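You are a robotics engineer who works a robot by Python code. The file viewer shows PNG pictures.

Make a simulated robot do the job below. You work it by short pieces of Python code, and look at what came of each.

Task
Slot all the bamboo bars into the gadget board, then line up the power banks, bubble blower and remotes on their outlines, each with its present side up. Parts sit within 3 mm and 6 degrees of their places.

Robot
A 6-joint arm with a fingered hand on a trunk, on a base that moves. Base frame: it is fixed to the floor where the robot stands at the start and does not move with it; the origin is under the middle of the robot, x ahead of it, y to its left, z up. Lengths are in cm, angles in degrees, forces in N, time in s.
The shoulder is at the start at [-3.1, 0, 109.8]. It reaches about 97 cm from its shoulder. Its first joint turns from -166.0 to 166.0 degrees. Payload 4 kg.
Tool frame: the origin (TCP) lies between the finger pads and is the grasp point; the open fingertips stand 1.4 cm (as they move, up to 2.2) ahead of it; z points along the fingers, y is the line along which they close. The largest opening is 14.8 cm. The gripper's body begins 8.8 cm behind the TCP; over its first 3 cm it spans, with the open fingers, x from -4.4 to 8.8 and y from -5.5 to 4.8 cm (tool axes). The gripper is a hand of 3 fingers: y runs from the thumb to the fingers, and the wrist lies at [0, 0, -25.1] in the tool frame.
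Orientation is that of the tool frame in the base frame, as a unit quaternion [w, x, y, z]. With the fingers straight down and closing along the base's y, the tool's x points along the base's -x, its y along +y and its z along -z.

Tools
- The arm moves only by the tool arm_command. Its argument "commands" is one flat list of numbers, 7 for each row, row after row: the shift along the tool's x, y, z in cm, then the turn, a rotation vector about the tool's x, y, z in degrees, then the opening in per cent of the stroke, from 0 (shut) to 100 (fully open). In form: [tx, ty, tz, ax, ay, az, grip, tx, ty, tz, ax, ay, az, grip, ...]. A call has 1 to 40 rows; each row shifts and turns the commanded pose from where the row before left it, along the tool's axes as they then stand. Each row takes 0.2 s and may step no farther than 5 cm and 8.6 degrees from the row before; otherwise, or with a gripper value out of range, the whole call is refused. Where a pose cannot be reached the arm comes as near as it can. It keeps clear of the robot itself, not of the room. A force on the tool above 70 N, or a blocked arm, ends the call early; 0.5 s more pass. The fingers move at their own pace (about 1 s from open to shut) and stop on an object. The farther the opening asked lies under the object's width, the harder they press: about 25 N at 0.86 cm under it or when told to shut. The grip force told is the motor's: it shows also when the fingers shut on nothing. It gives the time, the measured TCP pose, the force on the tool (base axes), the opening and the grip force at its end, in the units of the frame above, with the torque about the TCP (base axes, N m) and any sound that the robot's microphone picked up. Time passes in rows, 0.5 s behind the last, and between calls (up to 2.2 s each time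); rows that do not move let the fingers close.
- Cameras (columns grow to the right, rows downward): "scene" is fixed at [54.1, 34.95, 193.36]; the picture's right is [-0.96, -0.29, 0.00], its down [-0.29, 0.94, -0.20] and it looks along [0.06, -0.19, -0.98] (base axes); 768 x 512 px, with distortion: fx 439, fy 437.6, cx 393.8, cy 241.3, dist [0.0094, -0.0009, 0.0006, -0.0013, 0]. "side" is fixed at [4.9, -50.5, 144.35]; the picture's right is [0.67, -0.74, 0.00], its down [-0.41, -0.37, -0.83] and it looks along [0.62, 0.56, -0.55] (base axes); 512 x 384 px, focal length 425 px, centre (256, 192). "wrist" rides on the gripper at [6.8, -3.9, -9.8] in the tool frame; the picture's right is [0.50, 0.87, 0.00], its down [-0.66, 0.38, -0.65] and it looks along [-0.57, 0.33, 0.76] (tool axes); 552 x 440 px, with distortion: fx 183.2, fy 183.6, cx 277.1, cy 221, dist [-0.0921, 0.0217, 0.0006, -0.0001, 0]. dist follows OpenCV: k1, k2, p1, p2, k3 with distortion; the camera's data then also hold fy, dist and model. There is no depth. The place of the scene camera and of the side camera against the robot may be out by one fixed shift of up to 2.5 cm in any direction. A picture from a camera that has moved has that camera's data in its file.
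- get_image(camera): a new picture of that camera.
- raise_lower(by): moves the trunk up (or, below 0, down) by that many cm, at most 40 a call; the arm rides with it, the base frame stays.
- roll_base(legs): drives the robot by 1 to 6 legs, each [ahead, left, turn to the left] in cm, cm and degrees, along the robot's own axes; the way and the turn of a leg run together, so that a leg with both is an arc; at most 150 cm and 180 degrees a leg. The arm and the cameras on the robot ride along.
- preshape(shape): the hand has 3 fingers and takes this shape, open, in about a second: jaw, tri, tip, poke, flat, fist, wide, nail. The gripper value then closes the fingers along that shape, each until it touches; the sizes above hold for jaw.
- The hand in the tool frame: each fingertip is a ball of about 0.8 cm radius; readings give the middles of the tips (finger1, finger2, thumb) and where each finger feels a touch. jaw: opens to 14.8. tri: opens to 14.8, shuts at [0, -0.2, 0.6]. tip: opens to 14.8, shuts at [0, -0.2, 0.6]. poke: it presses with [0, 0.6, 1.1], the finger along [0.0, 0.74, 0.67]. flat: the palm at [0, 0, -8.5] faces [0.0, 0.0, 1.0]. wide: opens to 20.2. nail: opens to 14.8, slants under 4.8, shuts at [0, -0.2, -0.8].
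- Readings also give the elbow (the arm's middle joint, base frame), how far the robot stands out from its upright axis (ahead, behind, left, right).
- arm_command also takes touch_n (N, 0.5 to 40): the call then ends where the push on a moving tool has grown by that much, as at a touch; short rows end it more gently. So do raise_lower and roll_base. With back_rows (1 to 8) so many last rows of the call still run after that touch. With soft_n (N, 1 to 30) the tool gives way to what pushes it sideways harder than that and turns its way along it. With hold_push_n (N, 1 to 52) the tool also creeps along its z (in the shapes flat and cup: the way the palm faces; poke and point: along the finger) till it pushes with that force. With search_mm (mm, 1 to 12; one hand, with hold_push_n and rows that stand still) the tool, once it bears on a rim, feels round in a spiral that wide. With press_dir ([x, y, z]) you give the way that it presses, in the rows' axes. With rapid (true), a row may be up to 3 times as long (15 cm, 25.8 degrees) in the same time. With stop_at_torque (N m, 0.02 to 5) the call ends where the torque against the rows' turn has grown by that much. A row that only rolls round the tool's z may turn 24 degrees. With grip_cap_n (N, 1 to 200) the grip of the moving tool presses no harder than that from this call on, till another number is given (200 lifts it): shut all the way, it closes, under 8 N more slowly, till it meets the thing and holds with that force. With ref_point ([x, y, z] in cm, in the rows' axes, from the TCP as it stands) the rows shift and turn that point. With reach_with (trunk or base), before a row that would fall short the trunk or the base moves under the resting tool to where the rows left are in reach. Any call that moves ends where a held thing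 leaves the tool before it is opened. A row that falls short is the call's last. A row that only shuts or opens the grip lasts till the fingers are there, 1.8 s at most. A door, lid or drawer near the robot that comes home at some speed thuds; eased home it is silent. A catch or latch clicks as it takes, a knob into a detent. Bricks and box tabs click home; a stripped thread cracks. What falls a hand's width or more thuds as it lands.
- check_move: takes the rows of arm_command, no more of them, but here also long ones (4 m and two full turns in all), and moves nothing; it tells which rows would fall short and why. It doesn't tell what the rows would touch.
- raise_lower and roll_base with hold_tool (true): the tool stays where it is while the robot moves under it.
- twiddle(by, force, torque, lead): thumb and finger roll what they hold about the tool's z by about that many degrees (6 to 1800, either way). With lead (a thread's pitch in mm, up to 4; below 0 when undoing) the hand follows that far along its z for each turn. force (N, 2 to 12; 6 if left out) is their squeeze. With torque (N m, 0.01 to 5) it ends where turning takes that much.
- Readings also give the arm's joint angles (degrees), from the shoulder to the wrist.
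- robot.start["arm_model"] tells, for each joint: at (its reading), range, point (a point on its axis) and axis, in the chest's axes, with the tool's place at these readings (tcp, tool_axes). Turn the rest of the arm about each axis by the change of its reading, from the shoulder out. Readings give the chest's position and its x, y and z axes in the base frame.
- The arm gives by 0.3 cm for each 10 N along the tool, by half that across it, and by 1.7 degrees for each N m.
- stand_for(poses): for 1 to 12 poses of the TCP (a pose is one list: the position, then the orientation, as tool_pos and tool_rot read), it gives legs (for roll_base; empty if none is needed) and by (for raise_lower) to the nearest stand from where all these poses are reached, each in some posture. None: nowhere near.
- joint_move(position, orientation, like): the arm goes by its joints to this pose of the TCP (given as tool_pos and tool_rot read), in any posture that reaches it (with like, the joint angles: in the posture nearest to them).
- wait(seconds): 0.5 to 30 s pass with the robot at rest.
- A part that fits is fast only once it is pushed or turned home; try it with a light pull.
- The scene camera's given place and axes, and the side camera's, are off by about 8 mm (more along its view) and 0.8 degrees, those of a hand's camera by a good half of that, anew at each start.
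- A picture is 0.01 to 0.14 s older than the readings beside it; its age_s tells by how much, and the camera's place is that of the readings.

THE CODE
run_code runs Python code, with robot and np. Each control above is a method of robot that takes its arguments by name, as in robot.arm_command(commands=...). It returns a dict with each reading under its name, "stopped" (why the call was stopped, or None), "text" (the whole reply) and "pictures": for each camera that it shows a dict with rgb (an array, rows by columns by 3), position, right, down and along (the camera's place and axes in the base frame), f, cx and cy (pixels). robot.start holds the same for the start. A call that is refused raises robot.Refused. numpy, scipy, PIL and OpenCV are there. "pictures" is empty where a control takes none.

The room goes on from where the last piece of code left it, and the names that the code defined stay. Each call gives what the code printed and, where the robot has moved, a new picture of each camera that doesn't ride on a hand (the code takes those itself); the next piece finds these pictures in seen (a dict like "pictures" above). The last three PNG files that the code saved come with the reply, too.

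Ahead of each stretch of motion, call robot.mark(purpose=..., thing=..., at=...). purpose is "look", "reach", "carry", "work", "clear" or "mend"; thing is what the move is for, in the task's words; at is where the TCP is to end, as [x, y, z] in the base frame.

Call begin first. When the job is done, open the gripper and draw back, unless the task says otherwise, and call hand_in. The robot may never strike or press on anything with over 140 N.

Request:
begin()

```text
The code runs in /workdir/runs/start0.
time_s: 0.0
tool_pos: [42.28, -9.94, 104.78]
tool_rot: [0.0, 0.001, 1.0, 0.0]
contact_force: [-0.1, 0.5, 0.4]
moment: [-0.02, 0.0, -0.01]
finger_gap: 14.8
finger_force: 0.1
shape: jaw
fingertips: [[7.12, 4.15, 0.62], [-7.13, 4.11, 0.54], [-0.02, -8.23, 0.64]]
joint angles: [13.6, 8.9, 0.0, 103.4, 2.4, 59.2, -104.6]
elbow: [11.76, -2.23, 144.62]
trunk travel left (down, up): [-25.0, 6.7]
robot x, y, heading: [-0.19, 0.03, -0.1]
stands out: [50.6, 29.3, 34.5, 26.0]
chest position: [-5.99, -0.04, 110.32]
chest axes: [[0.988, 0.0, -0.1541], [0.0, 1.0, 0.0], [0.1541, 0.0, 0.988]]
at 0 s; pictures: scene, side
```

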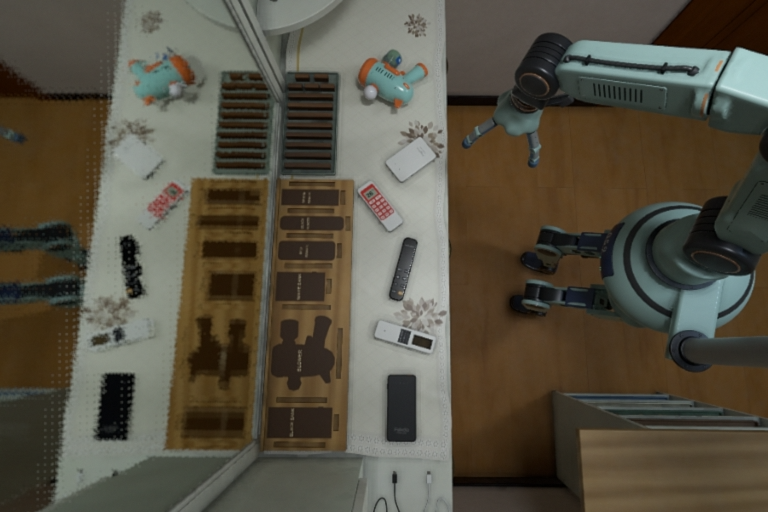

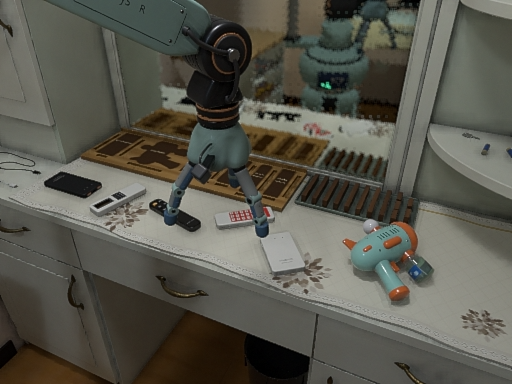

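```python
import numpy as np, cv2, json
from PIL import Image
print({k:v for k,v in robot.start.items() if k not in ('pictures',)})
for k,p in robot.start['pictures'].items():
    print(k,{a:(b if a!='rgb' else b.shape) for a,b in p.items()})
def crop(img,x0,y0,x1,y1,s,name):
    im=Image.fromarray(img[y0:y1,x0:x1]).resize(((x1-x0)*s,(y1-y0)*s),Image.BICUBIC); im.save(name)
sc=robot.start['pictures']['scene']['rgb']; sd=robot.start['pictures']['side']['rgb']
crop(sc,250,160,460,470,5,'a.png')
crop(sc,250,30,460,240,6,'b.png')
crop(sd,30,110,460,320,4,'c.png')
```

```text
{'stopped': None, 'text': 'time_s: 0.0\ntool_pos: [42.28, -9.94, 104.78]\ntool_rot: [0.0, 0.001, 1.0, 0.0]\ncontact_force: [-0.1, 0.5, 0.4]\nmoment: [-0.02, 0.0, -0.01]\nfinger_gap: 14.8\nfinger_force: 0.1\nshape: jaw\nfingertips: [[7.12, 4.15, 0.62], [-7.13, 4.11, 0.54], [-0.02, -8.23, 0.64]]\njoint angles: [13.6, 8.9, 0.0, 103.4, 2.4, 59.2, -104.6]\nelbow: [11.76, -2.23, 144.62]\ntrunk travel left (down, up): [-25.0, 6.7]\nrobot x, y, heading: [-0.19, 0.03, -0.1]\nstands out: [50.6, 29.3, 34.5, 26.0]\nchest position: [-5.99, -0.04, 110.32]\nchest axes: [[0.988, 0.0, -0.1541], [0.0, 1.0, 0.0], [0.1541, 0.0, 0.988]]', 'time_s': 0.0, 'tool_pos': [42.28, -9.94, 104.78], 'tool_rot': [0.0, 0.001, 1.0, 0.0], 'contact_force': [-0.1, 0.5, 0.4], 'moment': [-0.02, 0.0, -0.01], 'finger_gap': 14.8, 'finger_force': 0.1, 'shape': 'jaw', 'fingertips': [[7.12, 4.15, 0.62], [-7.13, 4.11, 0.54], [-0.02, -8.23, 0.64]], 'joint angles': [13.6, 8.9, 0.0, 103.4, 2.4, 59.2, -104.6], 'elbow': [11.76, -2.23, 144.62], 'trunk travel left (down, up)': [-25.0, 6.7], 'robot x, y, heading': [-0.19, 0.03, -0.1], 'stands out': [50.6, 29.3, 34.5, 26.0], 'chest position': [-5.99, -0.04, 110.32], 'chest axes': [[0.988, 0.0, -0.1541], [0.0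, 1.0, 0.0], [0.1541, 0.0, 0.988]], 'arm_model': {'at': [13.55, 8.86, 0.0, 103.35, 2.41, 59.18, -104.64], 'range': [[-164.0, 164.0], [-84.0, 118.0], [0.0, 0.0], [2.0, 147.0], [-164.0, 164.0], [-115.0, 115.0], [-172.0, 172.0]], 'point': [[3.0, 0.0, -16.75], [3.0, 0.0, 0.0], [4.68, -0.41, 11.1], [12.26, -2.23, 36.41], [23.61, -4.97, 35.75], [44.76, -10.06, 26.86], [45.84, -10.06, 19.94]], 'axis': [[0.0, 0.0, -1.0], [0.2343, 0.9722, 0.0], [0.0, 0.0, 0.0], [0.2343, 0.9722, 0.0], [0.9, -0.2169, -0.3781], [0.2496, 0.9676, 0.039], [0.1542, 0.0, -0.988]], 'slides': [False, False, False, False, False, False, False], 'tcp': [48.63, -10.06, 2.09], 'tool_axes': [[-0.988, -0.0001, -0.1542], [-0.0001, 1.0, 0.0], [0.1542, 0.0, -0.988]]}}
scene {'position': array([ 54.1 ,  34.95, 193.36]), 'right': array([-0.9561, -0.293 ,  0.    ]), 'down': array([-0.2873,  0.9375, -0.1964]), 'along': array([ 0.0575, -0.1877, -0.9805]), 'f': 439.0, 'cx': 393.8, 'cy': 241.3, 'fy': 437.6, 'dist': array([ 0.0094, -0.0009,  0.0006, -0.0013,  0.    ]), 'model': 'radial', 'age_s': 0.117, 'rgb': (512, 768, 3)}
wrist {'position': array([ 35.42, -13.88, 114.71]), 'right': array([-4.992e-01,  8.665e-01, -1.000e-04]), 'down': array([0.655 , 0.3775, 0.6546]), 'along': array([ 0.5672,  0.3268, -0.7559]), 'f': 183.2, 'cx': 277.1, 'cy': 221.0, 'fy': 183.6, 'dist': array([-0.0921,  0.0217,  0.0006, -0.0001,  0.    ]), 'model': 'radial', 'age_s': 0.12, 'rgb': (440, 552, 3)}
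side {'position': array([  4.9 , -50.5 , 144.35]), 'right': array([ 0.6679, -0.7443,  0.    ]), 'down': array([-0.4119, -0.3697, -0.8329]), 'along': array([ 0.6199,  0.5563, -0.5535]), 'f': 424.9, 'cx': 256.0, 'cy': 192.0, 'age_s': 0.106, 'rgb': (384, 512, 3)}
at 0 s; pictures: a.png, b.png, c.png
```

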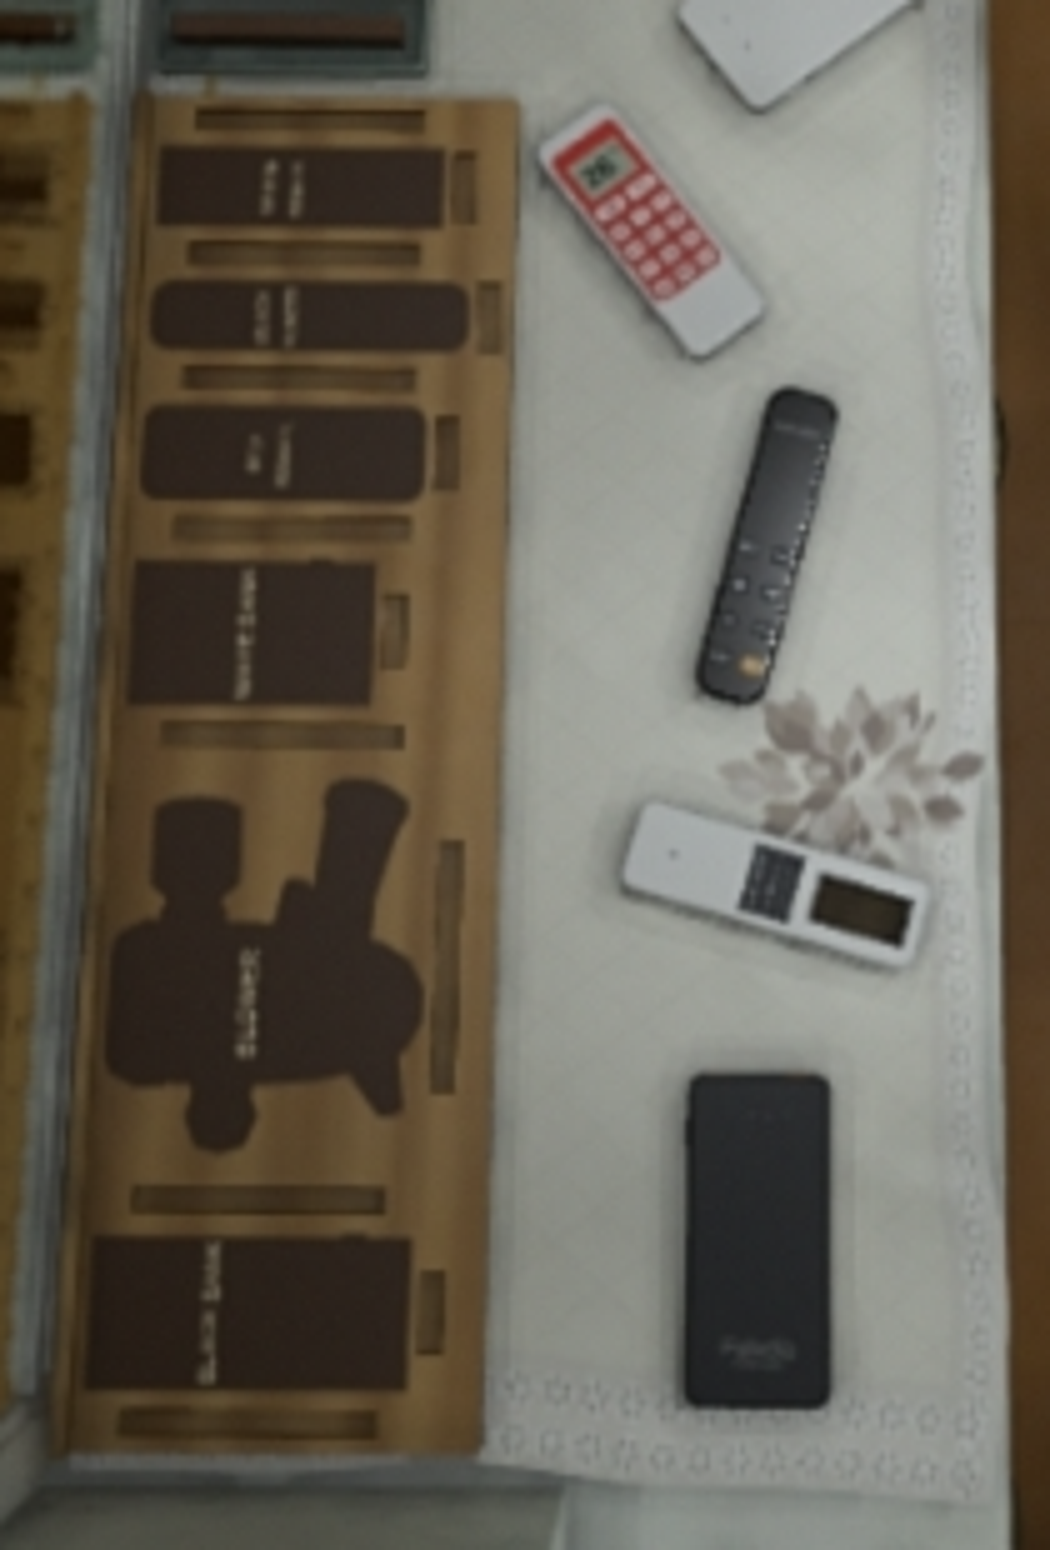

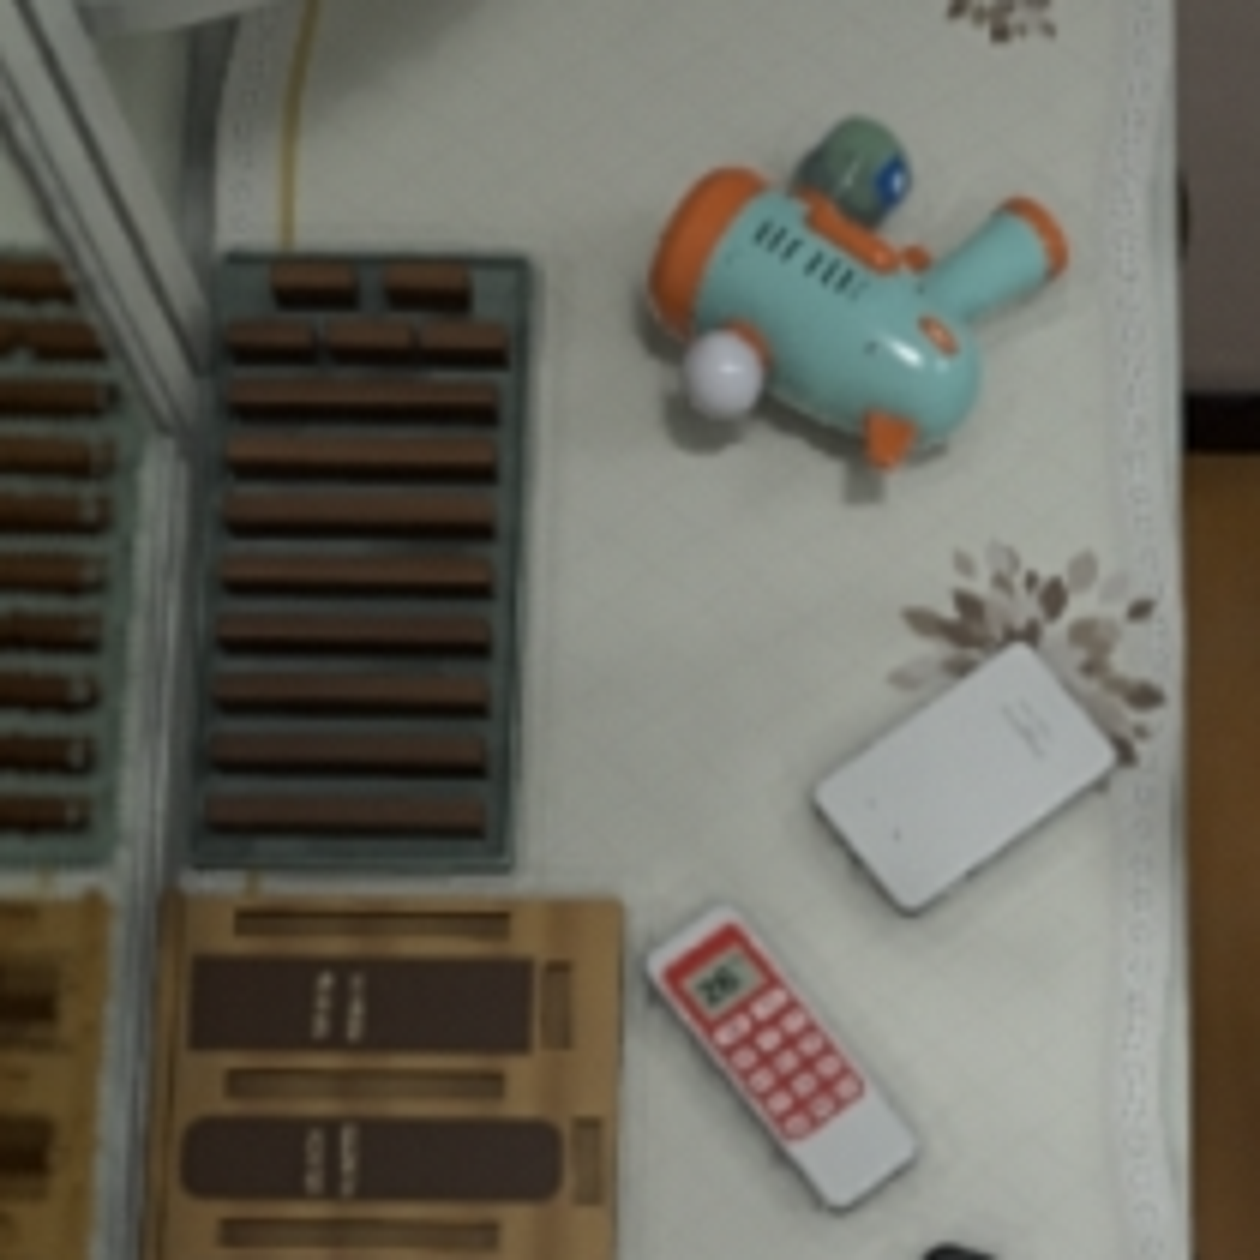

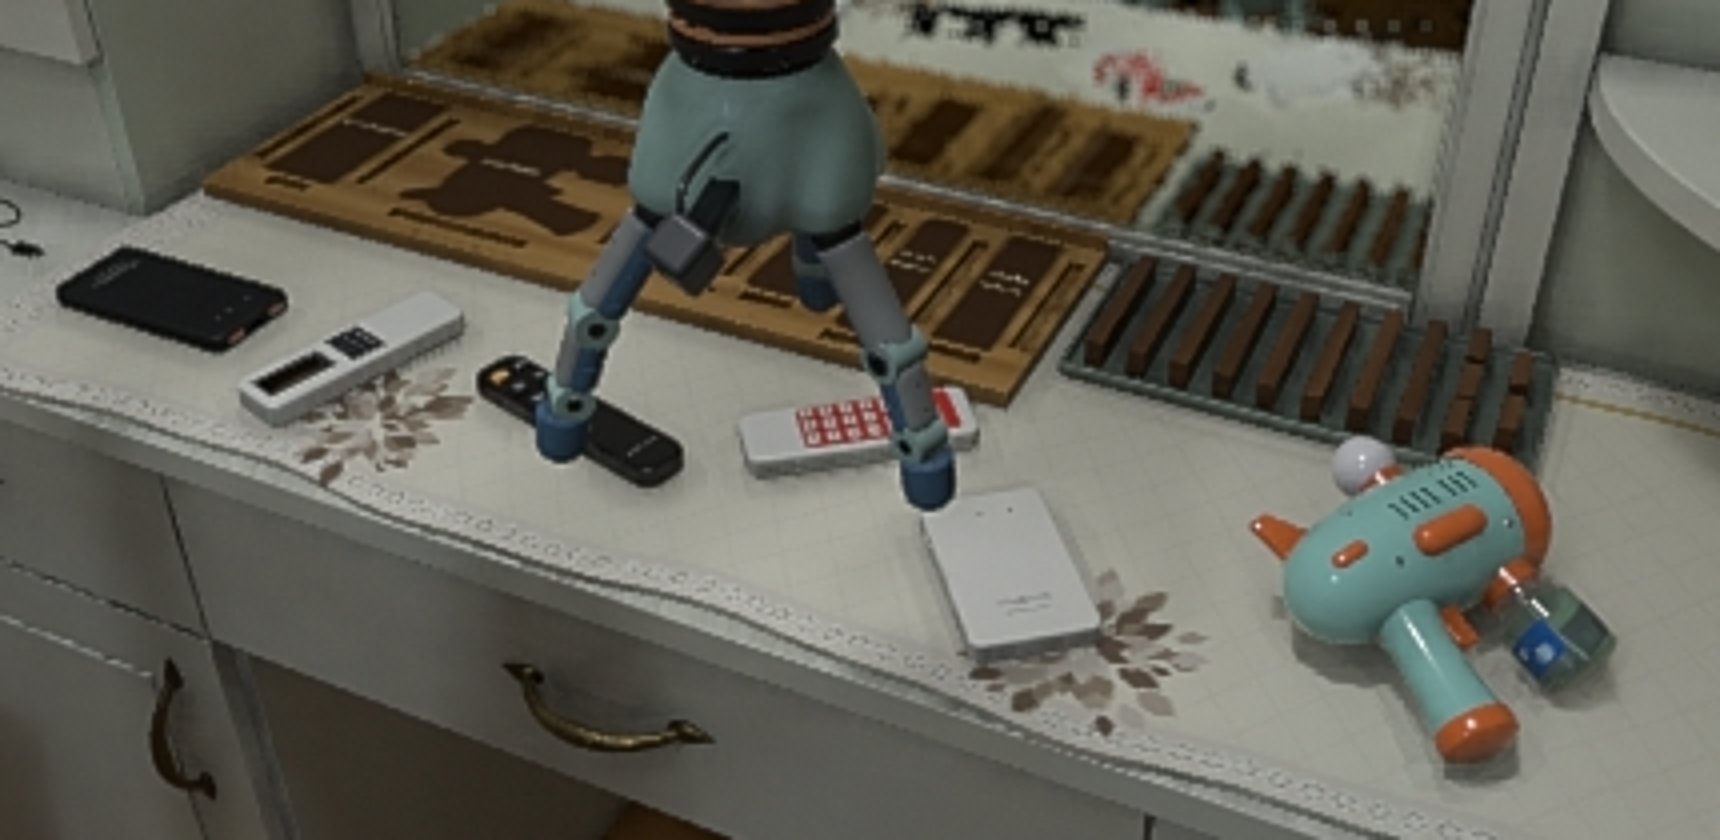

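```python
import pickle, time
from scipy.spatial.transform import Rotation as Rot
print([m for m in dir(robot) if not m.startswith('_')])
r=robot.get_image(camera='wrist'); print(r['text']); print(r.keys())
w0=r['pictures']['wrist']
Image.fromarray(w0['rgb']).resize((552*3,440*3),Image.BICUBIC).save('a.png')
S=[];D=[]
for i in range(8):
    S.append(robot.get_image(camera='scene')['pictures']['scene']['rgb'].astype(float))
    D.append(robot.get_image(camera='side')['pictures']['side']['rgb'].astype(float))
print(np.std(S,0).mean(),np.std(D,0).mean())
scm=np.mean(S,0); sdm=np.mean(D,0)
Image.fromarray(scm.astype(np.uint8)).resize((768*2,1024),Image.BICUBIC).save('b.png')
Image.fromarray(sdm.astype(np.uint8)).resize((512*3,384*3),Image.BICUBIC).save('c.png')
```

```text
['Refused', 'start']
taken
dict_keys(['stopped', 'text', 'taken', 'pictures'])
0.6899965740911403 0.6923661328761201
at 0 s; pictures: a.png, b.png, c.png
```

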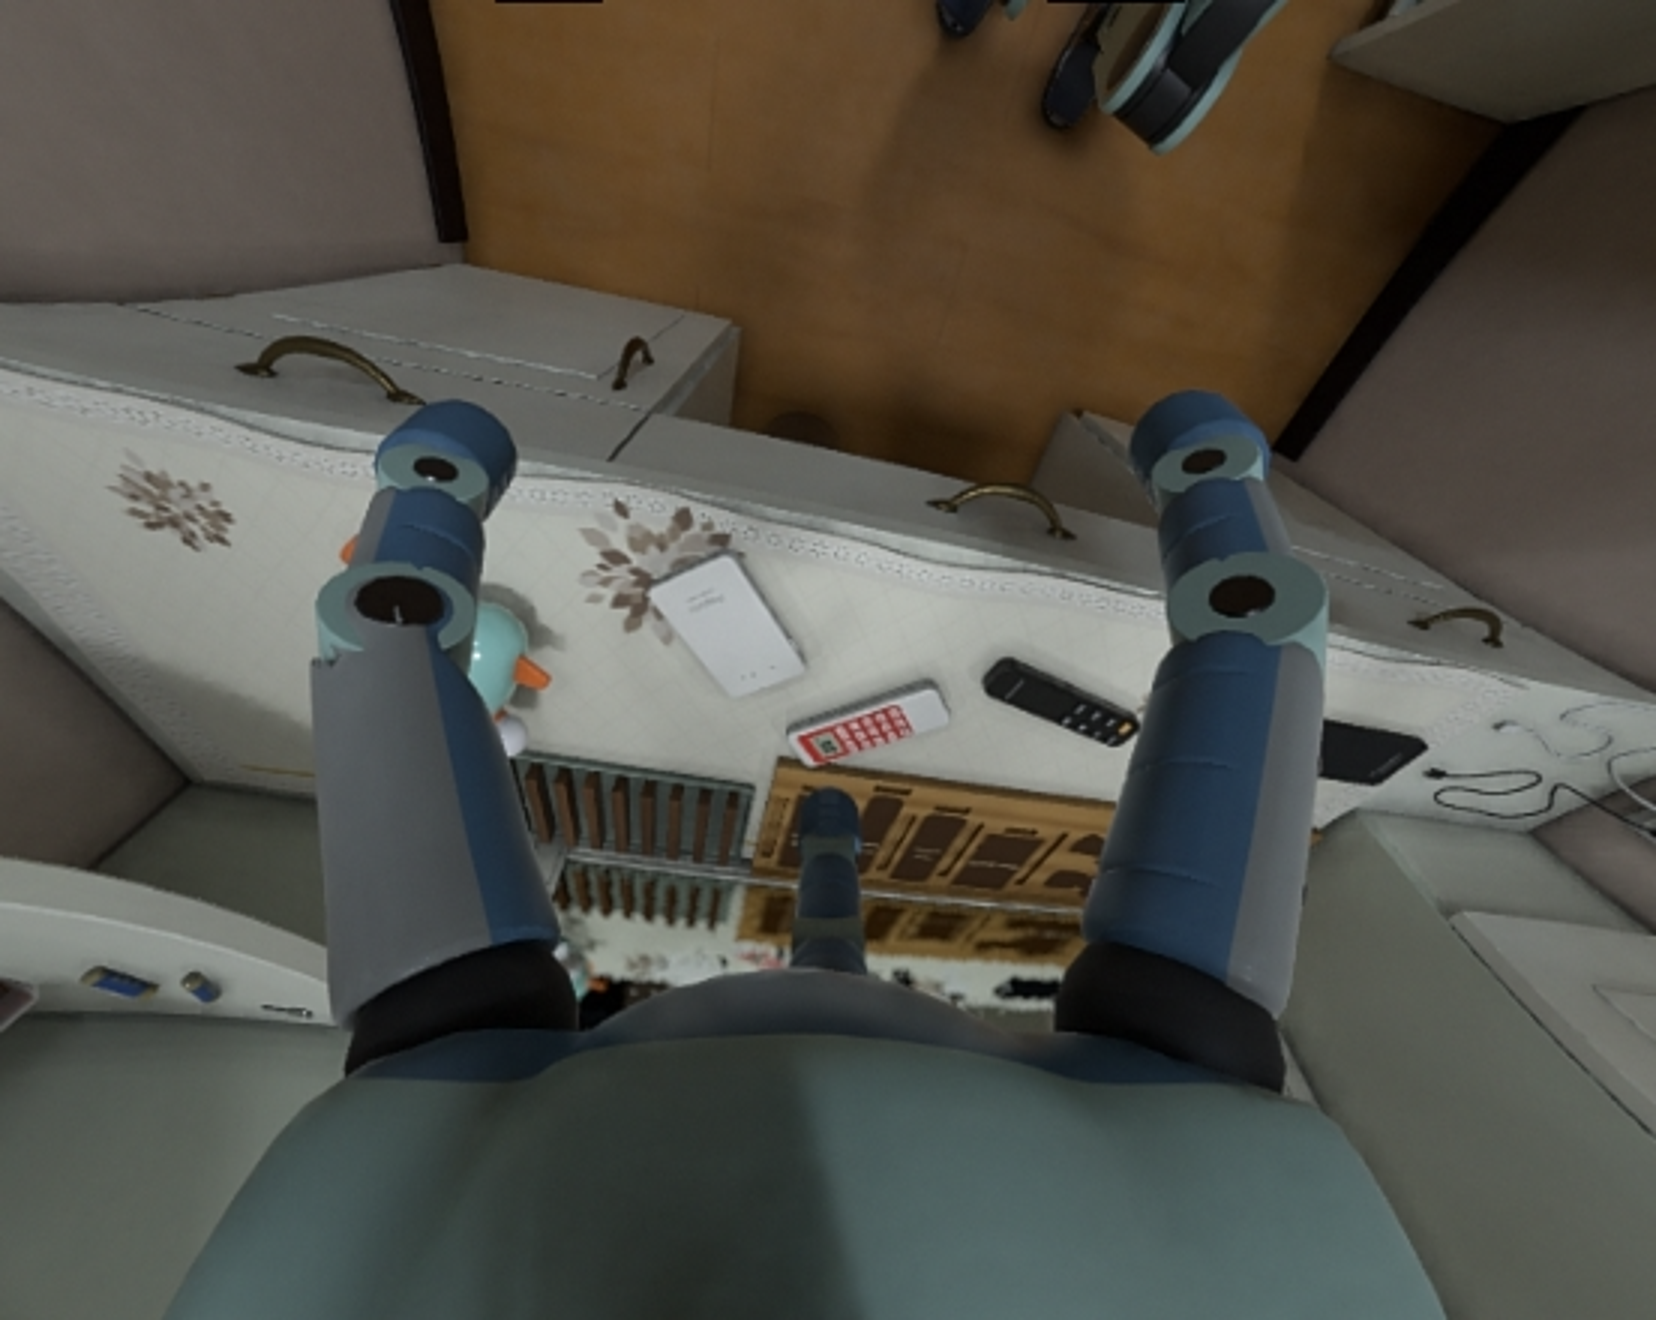

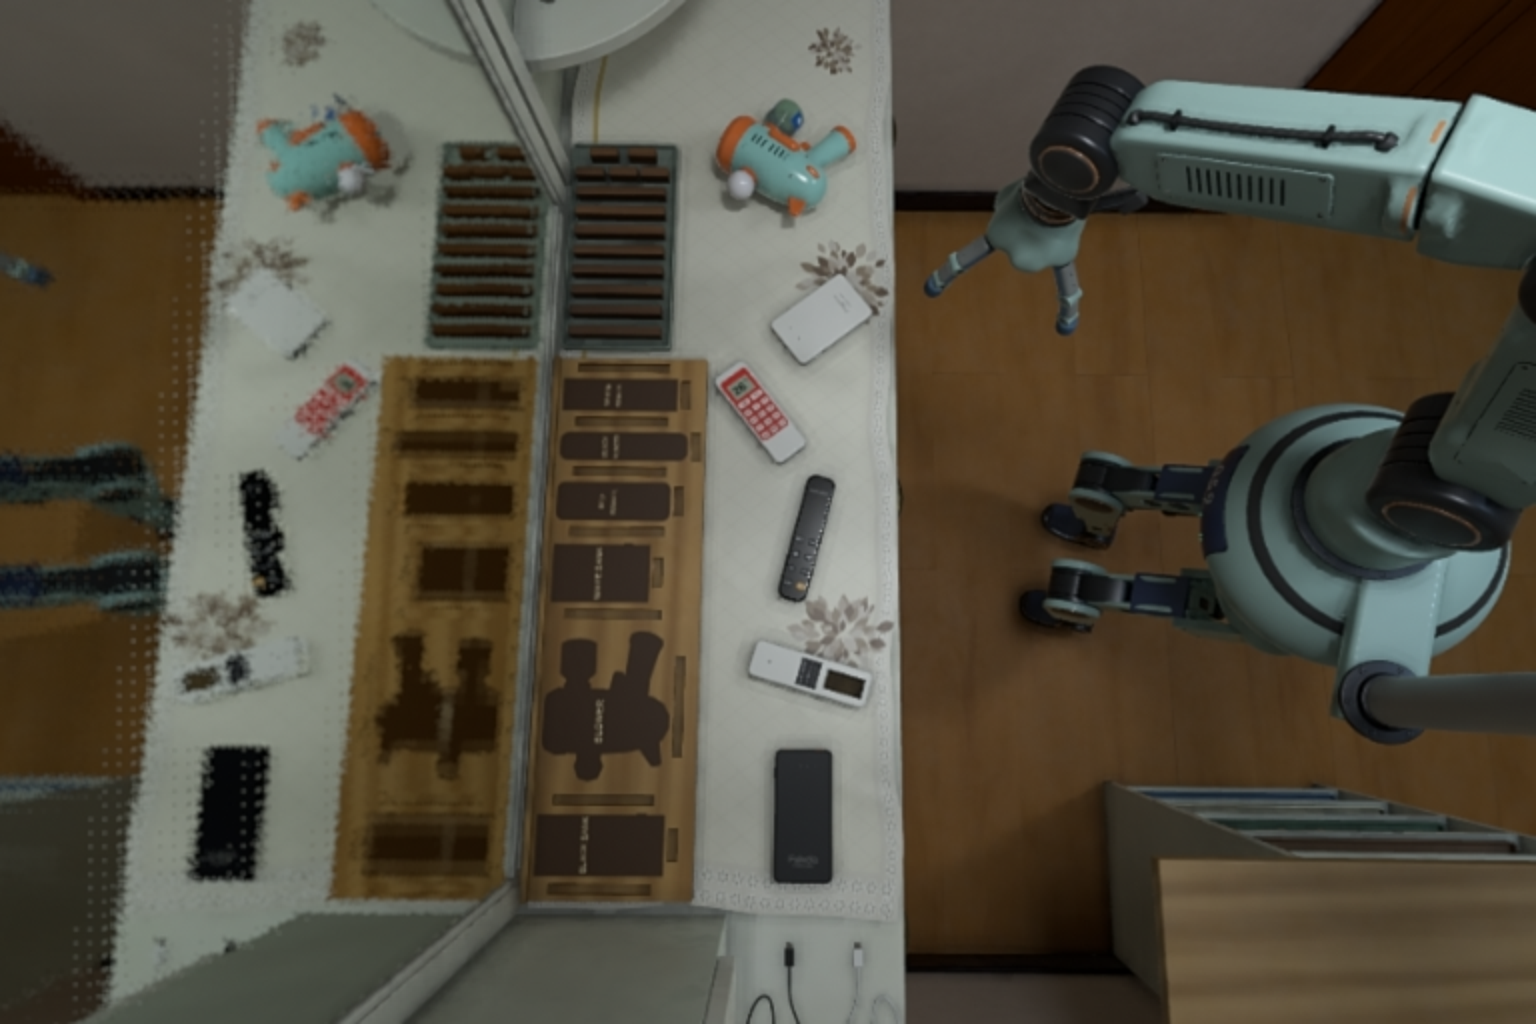

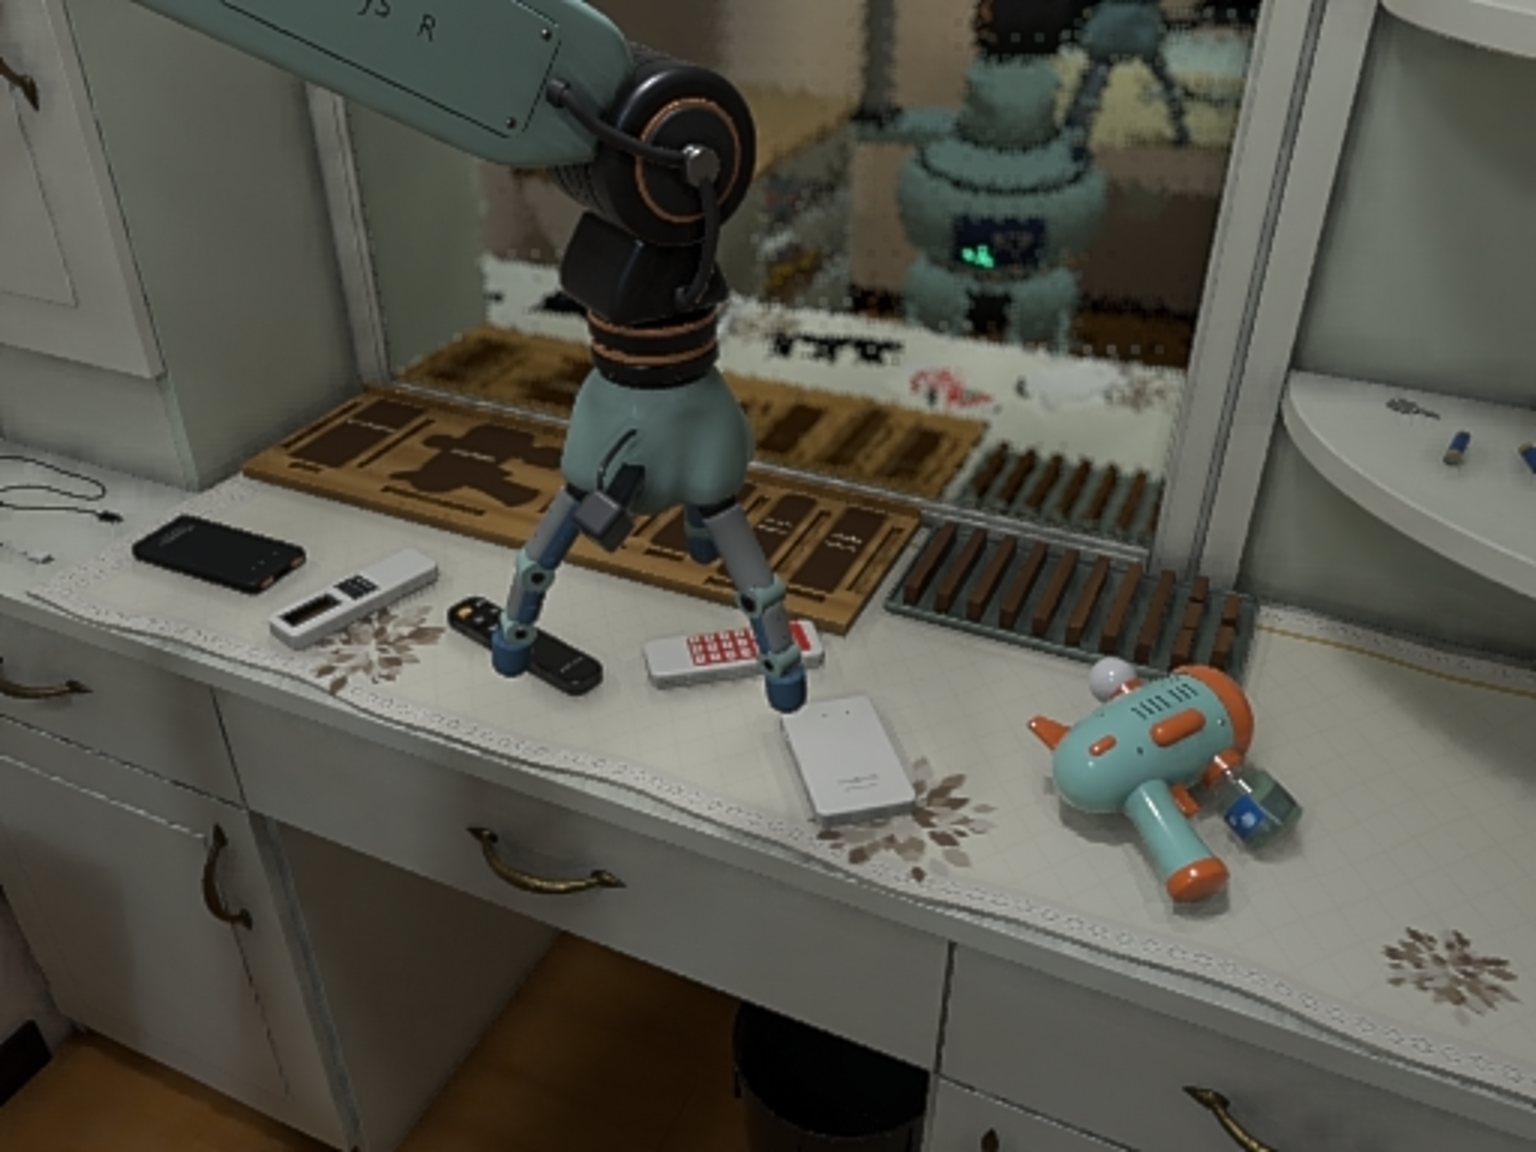

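```python
lib='''
import numpy as np, cv2
from PIL import Image, ImageDraw
from scipy.spatial.transform import Rotation as Rot
def camR(c):
    R=np.array([c['right'],c['down'],c['along']],float)
    u,s,vt=np.linalg.svd(R); return u@vt
def camK(c): return np.array([[c['f'],0,c['cx']],[0,c.get('fy',c['f']),c['cy']],[0,0,1.]])
def camD(c): return np.array(c.get('dist',np.zeros(5)),float)
def proj(c,P):
    P=np.asarray(P,float); sh=P.shape[:-1]
    Q=(P.reshape(-1,3)-np.asarray(c['position']))@camR(c).T
    z=np.where(Q[:,2]>1e-3,Q[:,2],1e-3)
    x=Q[:,0]/z;y=Q[:,1]/z;k1,k2,p1,p2,k3=camD(c)
    r2=x*x+y*y;g=1+k1*r2+k2*r2*r2+k3*r2**3
    xd=x*g+2*p1*x*y+p2*(r2+2*x*x);yd=y*g+p1*(r2+2*y*y)+2*p2*x*y
    K=camK(c)
    return np.stack([K[0,0]*xd+K[0,2],K[1,1]*yd+K[1,2]],-1).reshape(*sh,2)
def ray(c,uv):
    uv=np.asarray(uv,float); sh=uv.shape[:-1]
    n=cv2.undistortPointsIter(uv.reshape(-1,1,2),camK(c),camD(c),None,None,(3,100,1e-9)).reshape(-1,2)
    d=np.c_[n,np.ones(len(n))]@camR(c)
    return (d/np.linalg.norm(d,axis=1,keepdims=True)).reshape(*sh,3)
def onz(c,uv,z):
    d=ray(c,uv);p=np.asarray(c['position'])
    return p+d*((z-p[2])/d[...,2])[...,None]
def tri(obs):
    A=np.zeros((3,3));b=np.zeros(3)
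    for c,uv in obs:
        d=ray(c,uv);M=np.eye(3)-np.outer(d,d);A+=M;b+=M@c['position']
    P=np.linalg.solve(A,b)
    return P,[np.round(proj(c,P)-uv,1) for c,uv in obs]
'''
open('lib1.py','w').write(lib); exec(lib)
SC=dict(robot.start['pictures']['scene']); SD=dict(robot.start['pictures']['side'])
SC['rgb']=scm; SD['rgb']=sdm
def gridcrop(img,x0,y0,x1,y1,s,name,step=10,gain=1.0,pts=None):
    a=np.clip(img[y0:y1,x0:x1].astype(float)*gain,0,255).astype(np.uint8)
    im=Image.fromarray(a).resize(((x1-x0)*s,(y1-y0)*s),Image.BICUBIC)
    d=ImageDraw.Draw(im)
    for x in range((x0//step+1)*step,x1,step):
        d.line([((x-x0+.5)*s,0),((x-x0+.5)*s,8)],fill=(255,255,0)); d.text(((x-x0+.5)*s+2,8),str(x),fill=(255,255,0))
    for y in range((y0//step+1)*step,y1,step):
        d.line([(0,(y-y0+.5)*s),(8,(y-y0+.5)*s)],fill=(255,255,0)); d.text((10,(y-y0+.5)*s-4),str(y),fill=(255,255,0))
    if pts is not None:
        for p in pts:
            X=(p[0]-x0+.5)*s;Y=(p[1]-y0+.5)*s
            d.line([(X-4,Y),(X+4,Y)],fill=(255,0,0));d.line([(X,Y-4),(X,Y+4)],fill=(255,0,0))
    im.save(name)
def f(p,s,o=(0,0)): return np.array(p)/s+np.array(o)-0.5
pts={
'boardFR':[(SC,f((518,102),5,(250,160))),(SD,f((1010,397),4,(30,110))),(w0,f((779,760),3))],
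'boardFL':[(SC,f((482,1450),5,(250,160))),(SD,f((204,185),4,(30,110)))],
'flower':[(SC,f((833,51),2)),(SD,f((1448,968),3)),(w0,f((175,503),3))],
'orangebtn':[(SC,f((751,664),5,(250,160))),(SD,f((500,376),4,(30,110))),(w0,f((1125,728),3))],
'ball':[(SC,f((722,375),6,(250,30))),(SD,f((1361,466),4,(30,110)))],
'plug':[(SC,f((789,955),2)),(SD,f((110,516),3)),(w0,f((1437,773),3))],
'wbdot':[(SC,f((897,834),6,(250,30))),(SD,f((978,513),4,(30,110))),(w0,f((773,668),3))],
'tipF1':[(SC,f((1066,325),2)),(SD,f((511,660),3))],
'tipF2':[(SC,f((933,288),2)),(SD,f((701,545),3))],
}
for k,o in pts.items():
    P,e=tri(o); print(k,np.round(P,2),e)
    if len(o)==3:
        print('    sc+sd',np.round(tri(o[:2])[0],2),' sd+w',np.round(tri(o[1:])[0],2),' sc+w',np.round(tri(o[::2])[0],2))
```

```text
boardFR [74.61  1.96 81.45] [array([3.4, 5.9]), array([3.8, 0.2]), array([-2.3,  2.5])]
    sc+sd [74.78  1.76 82.11]  sd+w [72.53  1.68 82.45]  sc+w [75.21  1.57 80.87]
boardFL [55.53 65.67 81.31] [array([3.9, 4.2]), array([ 4.6, -0.4])]
flower [ 72.24 -47.8   80.83] [array([1.6, 6.8]), array([6.7, 0.8]), array([-4. ,  3.2])]
    sc+sd [ 72.23 -47.67  81.75]  sd+w [ 71.04 -46.84  81.04]  sc+w [ 73.81 -50.49  78.4 ]
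orangebtn [53.9  26.55 82.39] [array([4.6, 4.4]), array([4.2, 0.1]), array([-1.7,  1.9])]
    sc+sd [54.2  26.51 82.64]  sd+w [53.81 28.12 81.39]  sc+w [54.3  26.24 82.19]
ball [ 77.12 -20.88  87.29] [array([2.5, 5.2]), array([ 6.1, -2.7])]
plug [42.27 68.38 80.06] [array([6.1, 4.6]), array([3.7, 0.8]), array([-2.5,  1.8])]
    sc+sd [42.72 68.37 80.21]  sd+w [41.6  69.48 79.79]  sc+w [42.64 68.11 79.81]
wbdot [63.66 -4.28 82.37] [array([3.6, 6.4]), array([ 3.3, -0.2]), array([-4.3,  2.8])]
    sc+sd [64.   -4.62 82.87]  sd+w [62.83 -3.74 82.23]  sc+w [64.09 -4.59 81.97]
tipF1 [ 35.35  -6.65 105.03] [array([2.9, 3. ]), array([ 5.8, -1.4])]
tipF2 [ 49.87  -6.24 105.16] [array([3. , 4.3]), array([ 6.2, -2. ])]
at 0 s; pictures: none, as the robot has not moved
```

```python
W0=dict(w0); W0['rgb']=np.mean([robot.get_image(camera='wrist')['pictures']['wrist']['rgb'] for i in range(6)],0)
tp=np.array(robot.start['tool_pos']); q=robot.start['tool_rot']; Rt=Rot.from_quat([q[1],q[2],q[3],q[0]]).as_matrix()
tips=tp+np.array(robot.start['fingertips'])@Rt.T; print(tips)
gridcrop(scm,450,80,560,180,10,'a.png',gain=1.5,pts=proj(SC,tips))
gridcrop(sdm,150,110,290,250,8,'b.png',gain=1.5,pts=proj(SD,tips))
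gridcrop(W0['rgb'],100,110,460,340,4,'c.png',gain=1.4,pts=proj(W0,tips),step=20)
print(proj(W0,tips))
```

```text
[[ 35.16831423  -5.77576831 104.16      ]
 [ 49.41820573  -5.84426821 104.24      ]
 [ 42.28353998 -18.17002354 104.14      ]]
[[395.94264392 154.21574397]
 [276.85242628 273.75533159]
 [158.32019099 153.69415012]]
at 0 s; pictures: a.png, b.png, c.png
```

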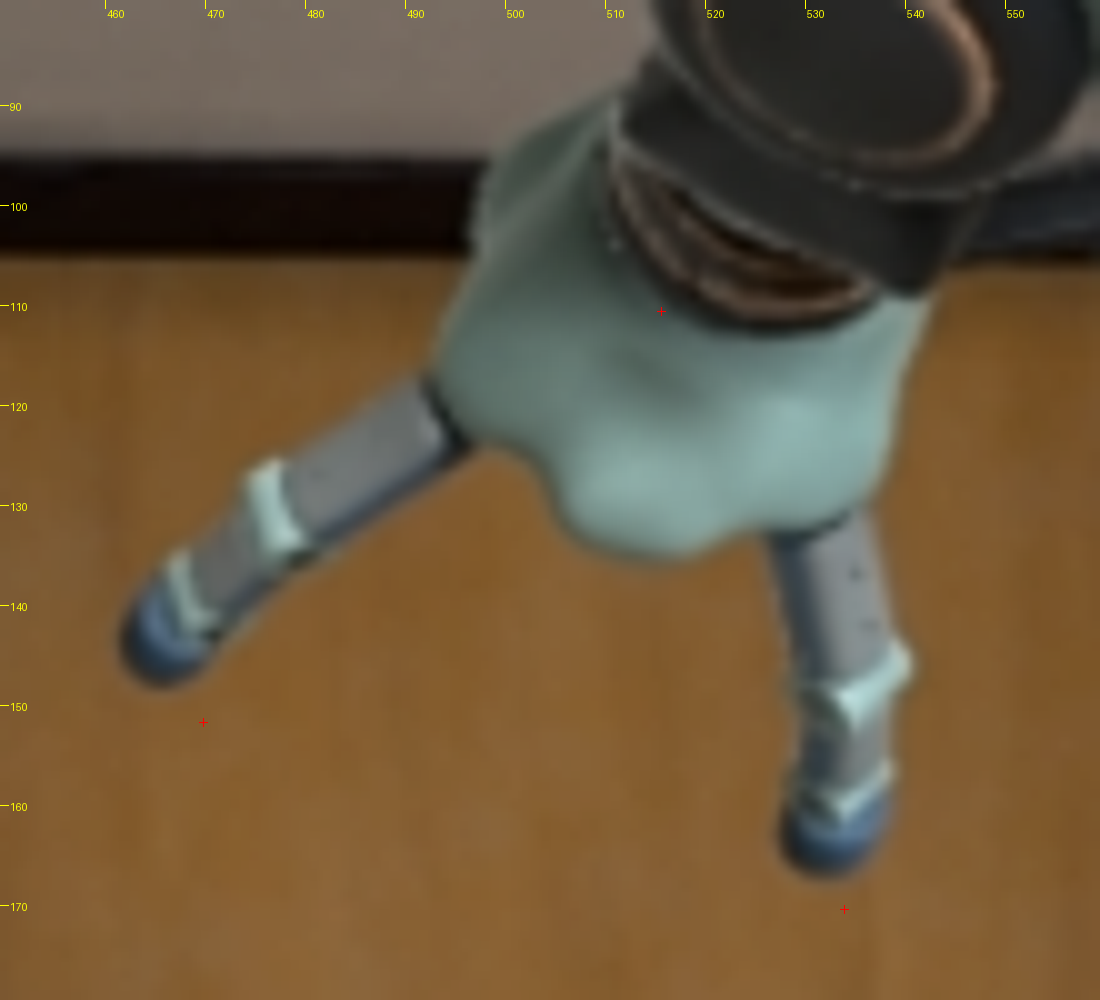

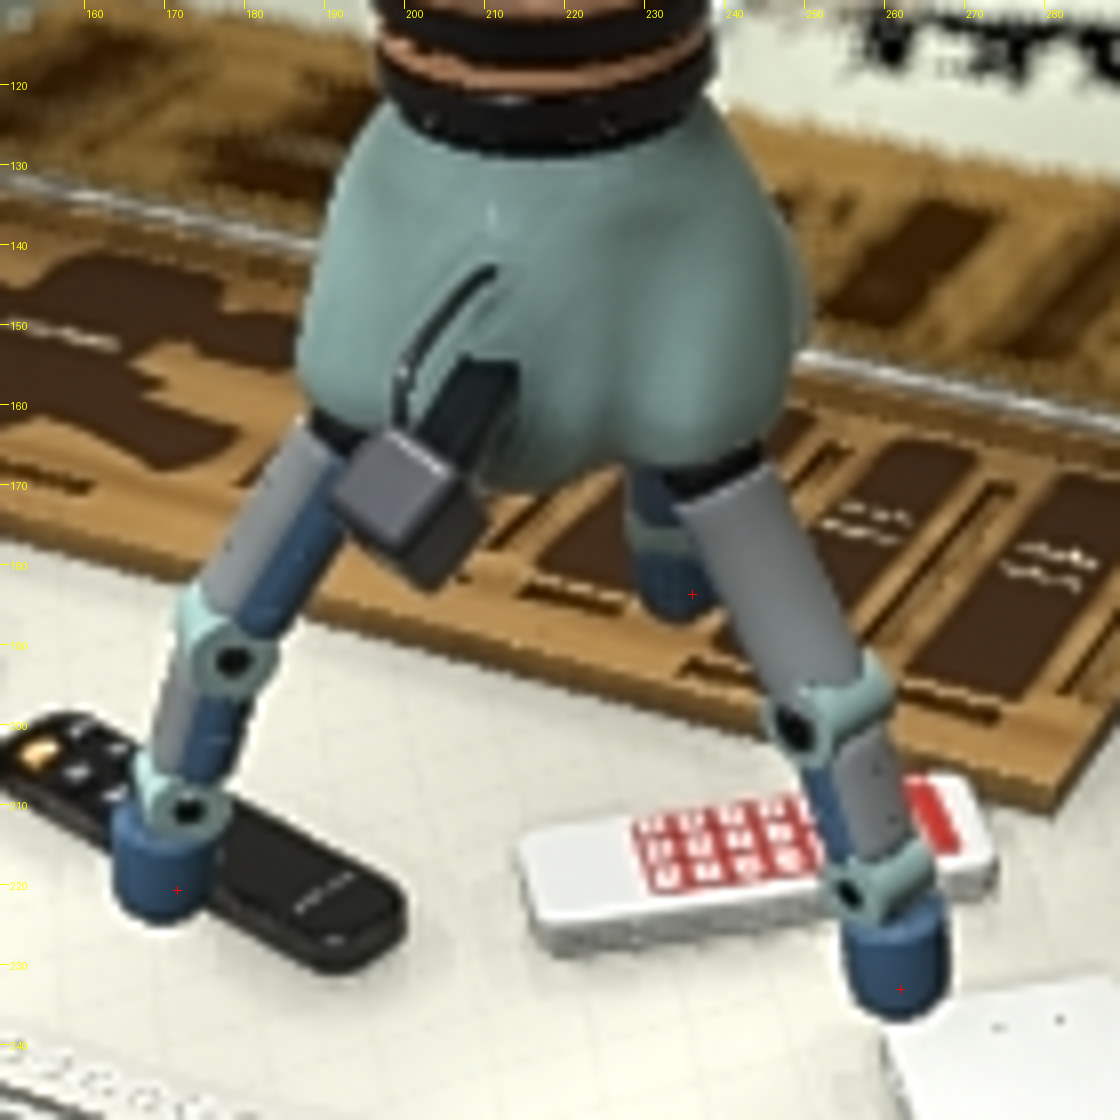

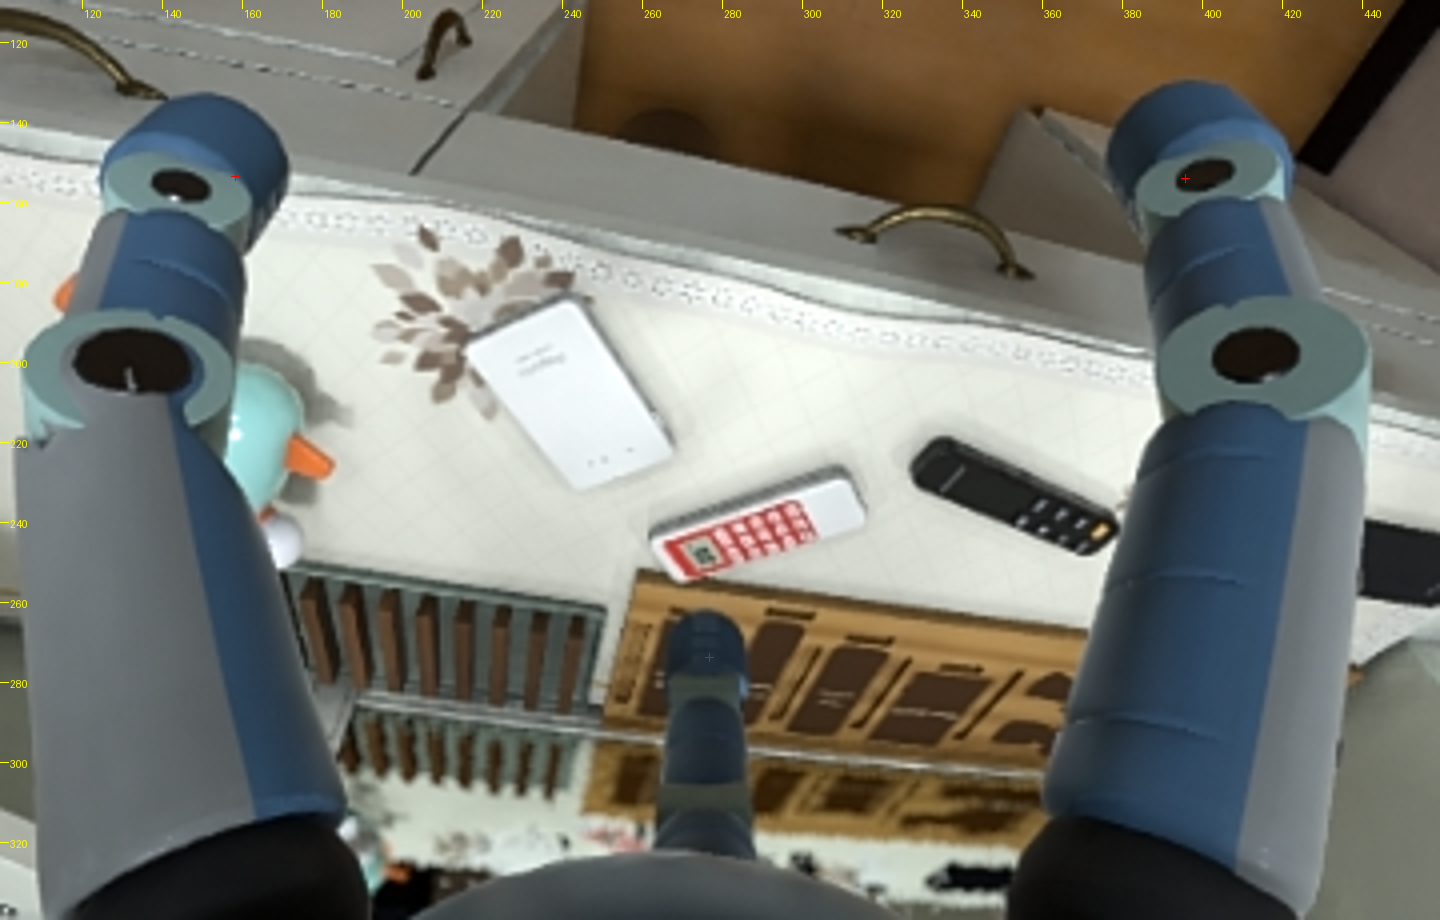

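```python
from scipy.optimize import least_squares
def adj(c,dp,dr):
    c2=dict(c); R=camR(c)@Rot.from_rotvec(np.radians(dr)).as_matrix().T
    c2['position']=np.asarray(c['position'])+dp; c2['right'],c2['down'],c2['along']=R; return c2
obs={k:[(['sc','sd','w'][i],uv) for i,(c,uv) in enumerate(o)] for k,o in pts.items() if not k.startswith('tip')}
obs['wbdot']=[('sc',f((897,834),6,(250,30))),('sd',f((997,1027),8,(150,110))),('w',f((630,450),4,(100,110)))]
obs['handleL']=[('sd',f((480,833),3)),('w',f((1017,272),4,(100,110)))]
obs['handleR']=[('sd',f((607,879),3)),('w',f((856,234),4,(100,110)))]
obs['gap']=[('sd',f((950,943),3)),('w',f((413,173),4,(100,110)))]
obs['fin']=[('sc',f((887,460),6,(250,30))),('sd',f((1260,522),4,(30,110))),('w',f((330,467),4,(100,110)))]
tipobs=[('sc',0,(532.0,162.8)),('sc',1,(465.7,144.0)),('sd',0,(169.5,219.8)),('sd',1,(234.5,182.7)),('sd',2,(261.7,231.7)),('w',1,(276.3,271))]
keys=list(obs)
def cams(x):
    return {'sc':adj(SC,x[0:3]+x[18:21],x[3:6]),'sd':adj(SD,x[6:9]+x[18:21],x[9:12]),'w':adj(W0,x[12:15],x[15:18])}
def res(x):
    C=cams(x);r=[]
    for i,k in enumerate(keys):
        for n,uv in obs[k]: r+=list((proj(C[n],x[21+3*i:24+3*i])-uv)/0.6)
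    for n,i,uv in tipobs: r+=list((proj(C[n],tips[i])-uv)/1.0)
    r+=list(x[0:3]/0.6)+list(x[3:6]/0.5)+list(x[6:9]/0.6)+list(x[9:12]/0.5)+list(x[12:15]/0.3)+list(x[15:18]/0.3)+list(x[18:21]/1.2)
    return np.array(r)
C0={'sc':SC,'sd':SD,'w':W0}
x0=np.r_[np.zeros(21),np.concatenate([tri([(C0[n],uv) for n,uv in obs[k]])[0] for k in keys])]
s=least_squares(res,x0,loss='soft_l1'); x=s.x
print(np.round(x[:21].reshape(-1,3),2)); 
for i,k in enumerate(keys): print(k,np.round(x[21+3*i:24+3*i],2))
print(np.round(res(x),1))
C=cams(x); SC1=C['sc']; SD1=C['sd']
FR=x[21:24];FL=x[24:27]; TH=np.degrees(np.arctan2(FR[0]-FL[0],FL[1]-FR[1])); print(TH,np.linalg.norm(FR-FL))
def Rz(a): return Rot.from_euler('z',a,degrees=True).as_matrix()
def D2B(p): return np.asarray(p,float)@Rz(TH).T
def B2D(p): return np.asarray(p,float)@Rz(TH)
def ortho(c,z,u0,u1,v0,v1,s,img=None):
    # picture: up = +u (into dresser), left = +v
    uu=u1-(np.arange(int((u1-u0)*s))+.5)/s; vv=v1-(np.arange(int((v1-v0)*s))+.5)/s
    V,U=np.meshgrid(vv,uu); P=D2B(np.stack([U,V,np.full_like(U,z)],-1))
    m=proj(c,P).astype(np.float32)
    return cv2.remap((c['rgb'] if img is None else img).astype(np.float32),m[...,0],m[...,1],cv2.INTER_CUBIC)
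def saveortho(c,z,u0,u1,v0,v1,s,name,gain=1.5,step=2,polys=None,gam=1.0):
    o=np.clip(255*(np.clip(ortho(c,z,u0,u1,v0,v1,s)*gain,0,255)/255)**gam,0,255).astype(np.uint8)
    im=Image.fromarray(o);d=ImageDraw.Draw(im)
    for u in np.arange(np.ceil(u0/step)*step,u1,step):
        d.line([(0,(u1-u)*s),(8,(u1-u)*s)],fill=(255,255,0));d.text((10,(u1-u)*s-5),'%g'%u,fill=(255,255,0))
    for v in np.arange(np.ceil(v0/step)*step,v1,step):
        d.line([((v1-v)*s,0),((v1-v)*s,8)],fill=(255,255,0));d.text(((v1-v)*s-5,10),'%g'%v,fill=(255,255,0))
    for pl in (polys or []):
        q=[((v1-p[1])*s-.5,(u1-p[0])*s-.5) for p in pl]; d.line(q+q[:1],fill=(255,0,0))
    if name: im.save(name)
    return im
print(B2D(FR),B2D(FL))
saveortho(SC1,(FR[2]+FL[2])/2,42,96,-62,62,14,'a.png',step=4)
saveortho(SC1,(FR[2]+FL[2])/2,68,94,10,52,40,'b.png',gain=1.8)
saveortho(SC1,(FR[2]+FL[2])/2,68,94,-24,18,40,'c.png',gain=1.8)
```

```text
[[-0.11 -0.   -0.45]
 [ 0.49  0.89  0.17]
 [ 0.12  0.05  0.21]
 [-0.03 -0.13 -0.17]
 [ 0.13  0.15  0.15]
 [ 0.04 -0.23 -0.11]
 [ 0.04  0.18 -0.8 ]]
boardFR [73.97  2.35 81.41]
boardFL [54.82 65.98 81.08]
flower [ 71.28 -46.87  80.99]
orangebtn [53.59 27.04 82.18]
ball [ 76.29 -20.21  86.46]
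plug [42.02 68.69 80.08]
wbdot [63.25 -3.91 82.12]
handleL [45.4  16.8  69.25]
handleR [48.79  5.21 69.56]
gap [ 56.36 -20.79  75.77]
fin [ 68.39 -18.59  86.56]
[-0.1 -0.3 -0.2  0.2  0.1  0.2 -0.1 -0.1 -0.2  0.   0.4 -0.1  0.1  0.1
  0.1  0.4 -0.2 -0.   0.5 -0.3  0.6 -0.5  0.2  0.6  0.5 -0.2  0.5  0.1
 -0.5 -0.1 -1.1  0.5  0.   0.6 -0.5 -0.  -3.   0.1  1.1  0.3  1.7  0.2
  1.3 -0.   1.7 -0.2 -1.1  0.8 -1.   1.3 -0.4 -0.1 -0.4 -0.4 -0.3 -0.8
 -1.2 -0.   0.5 -0.7  0.3 -0.4  0.3 -0.4 -0.6  0.   0.3 -0.3 -0.2 -0.
 -0.8  1.   1.8  0.3  0.2  0.1  0.3 -0.1 -0.3 -0.3  0.4  0.5  0.5  0.1
 -0.8 -0.4  0.   0.2 -0.7]
16.751941295435227 66.45026170446384
[ 71.50864259 -19.07280556  81.40778966] [71.50864259 47.37663993 81.07843611]
at 0 s; pictures: a.png, b.png, c.png
```

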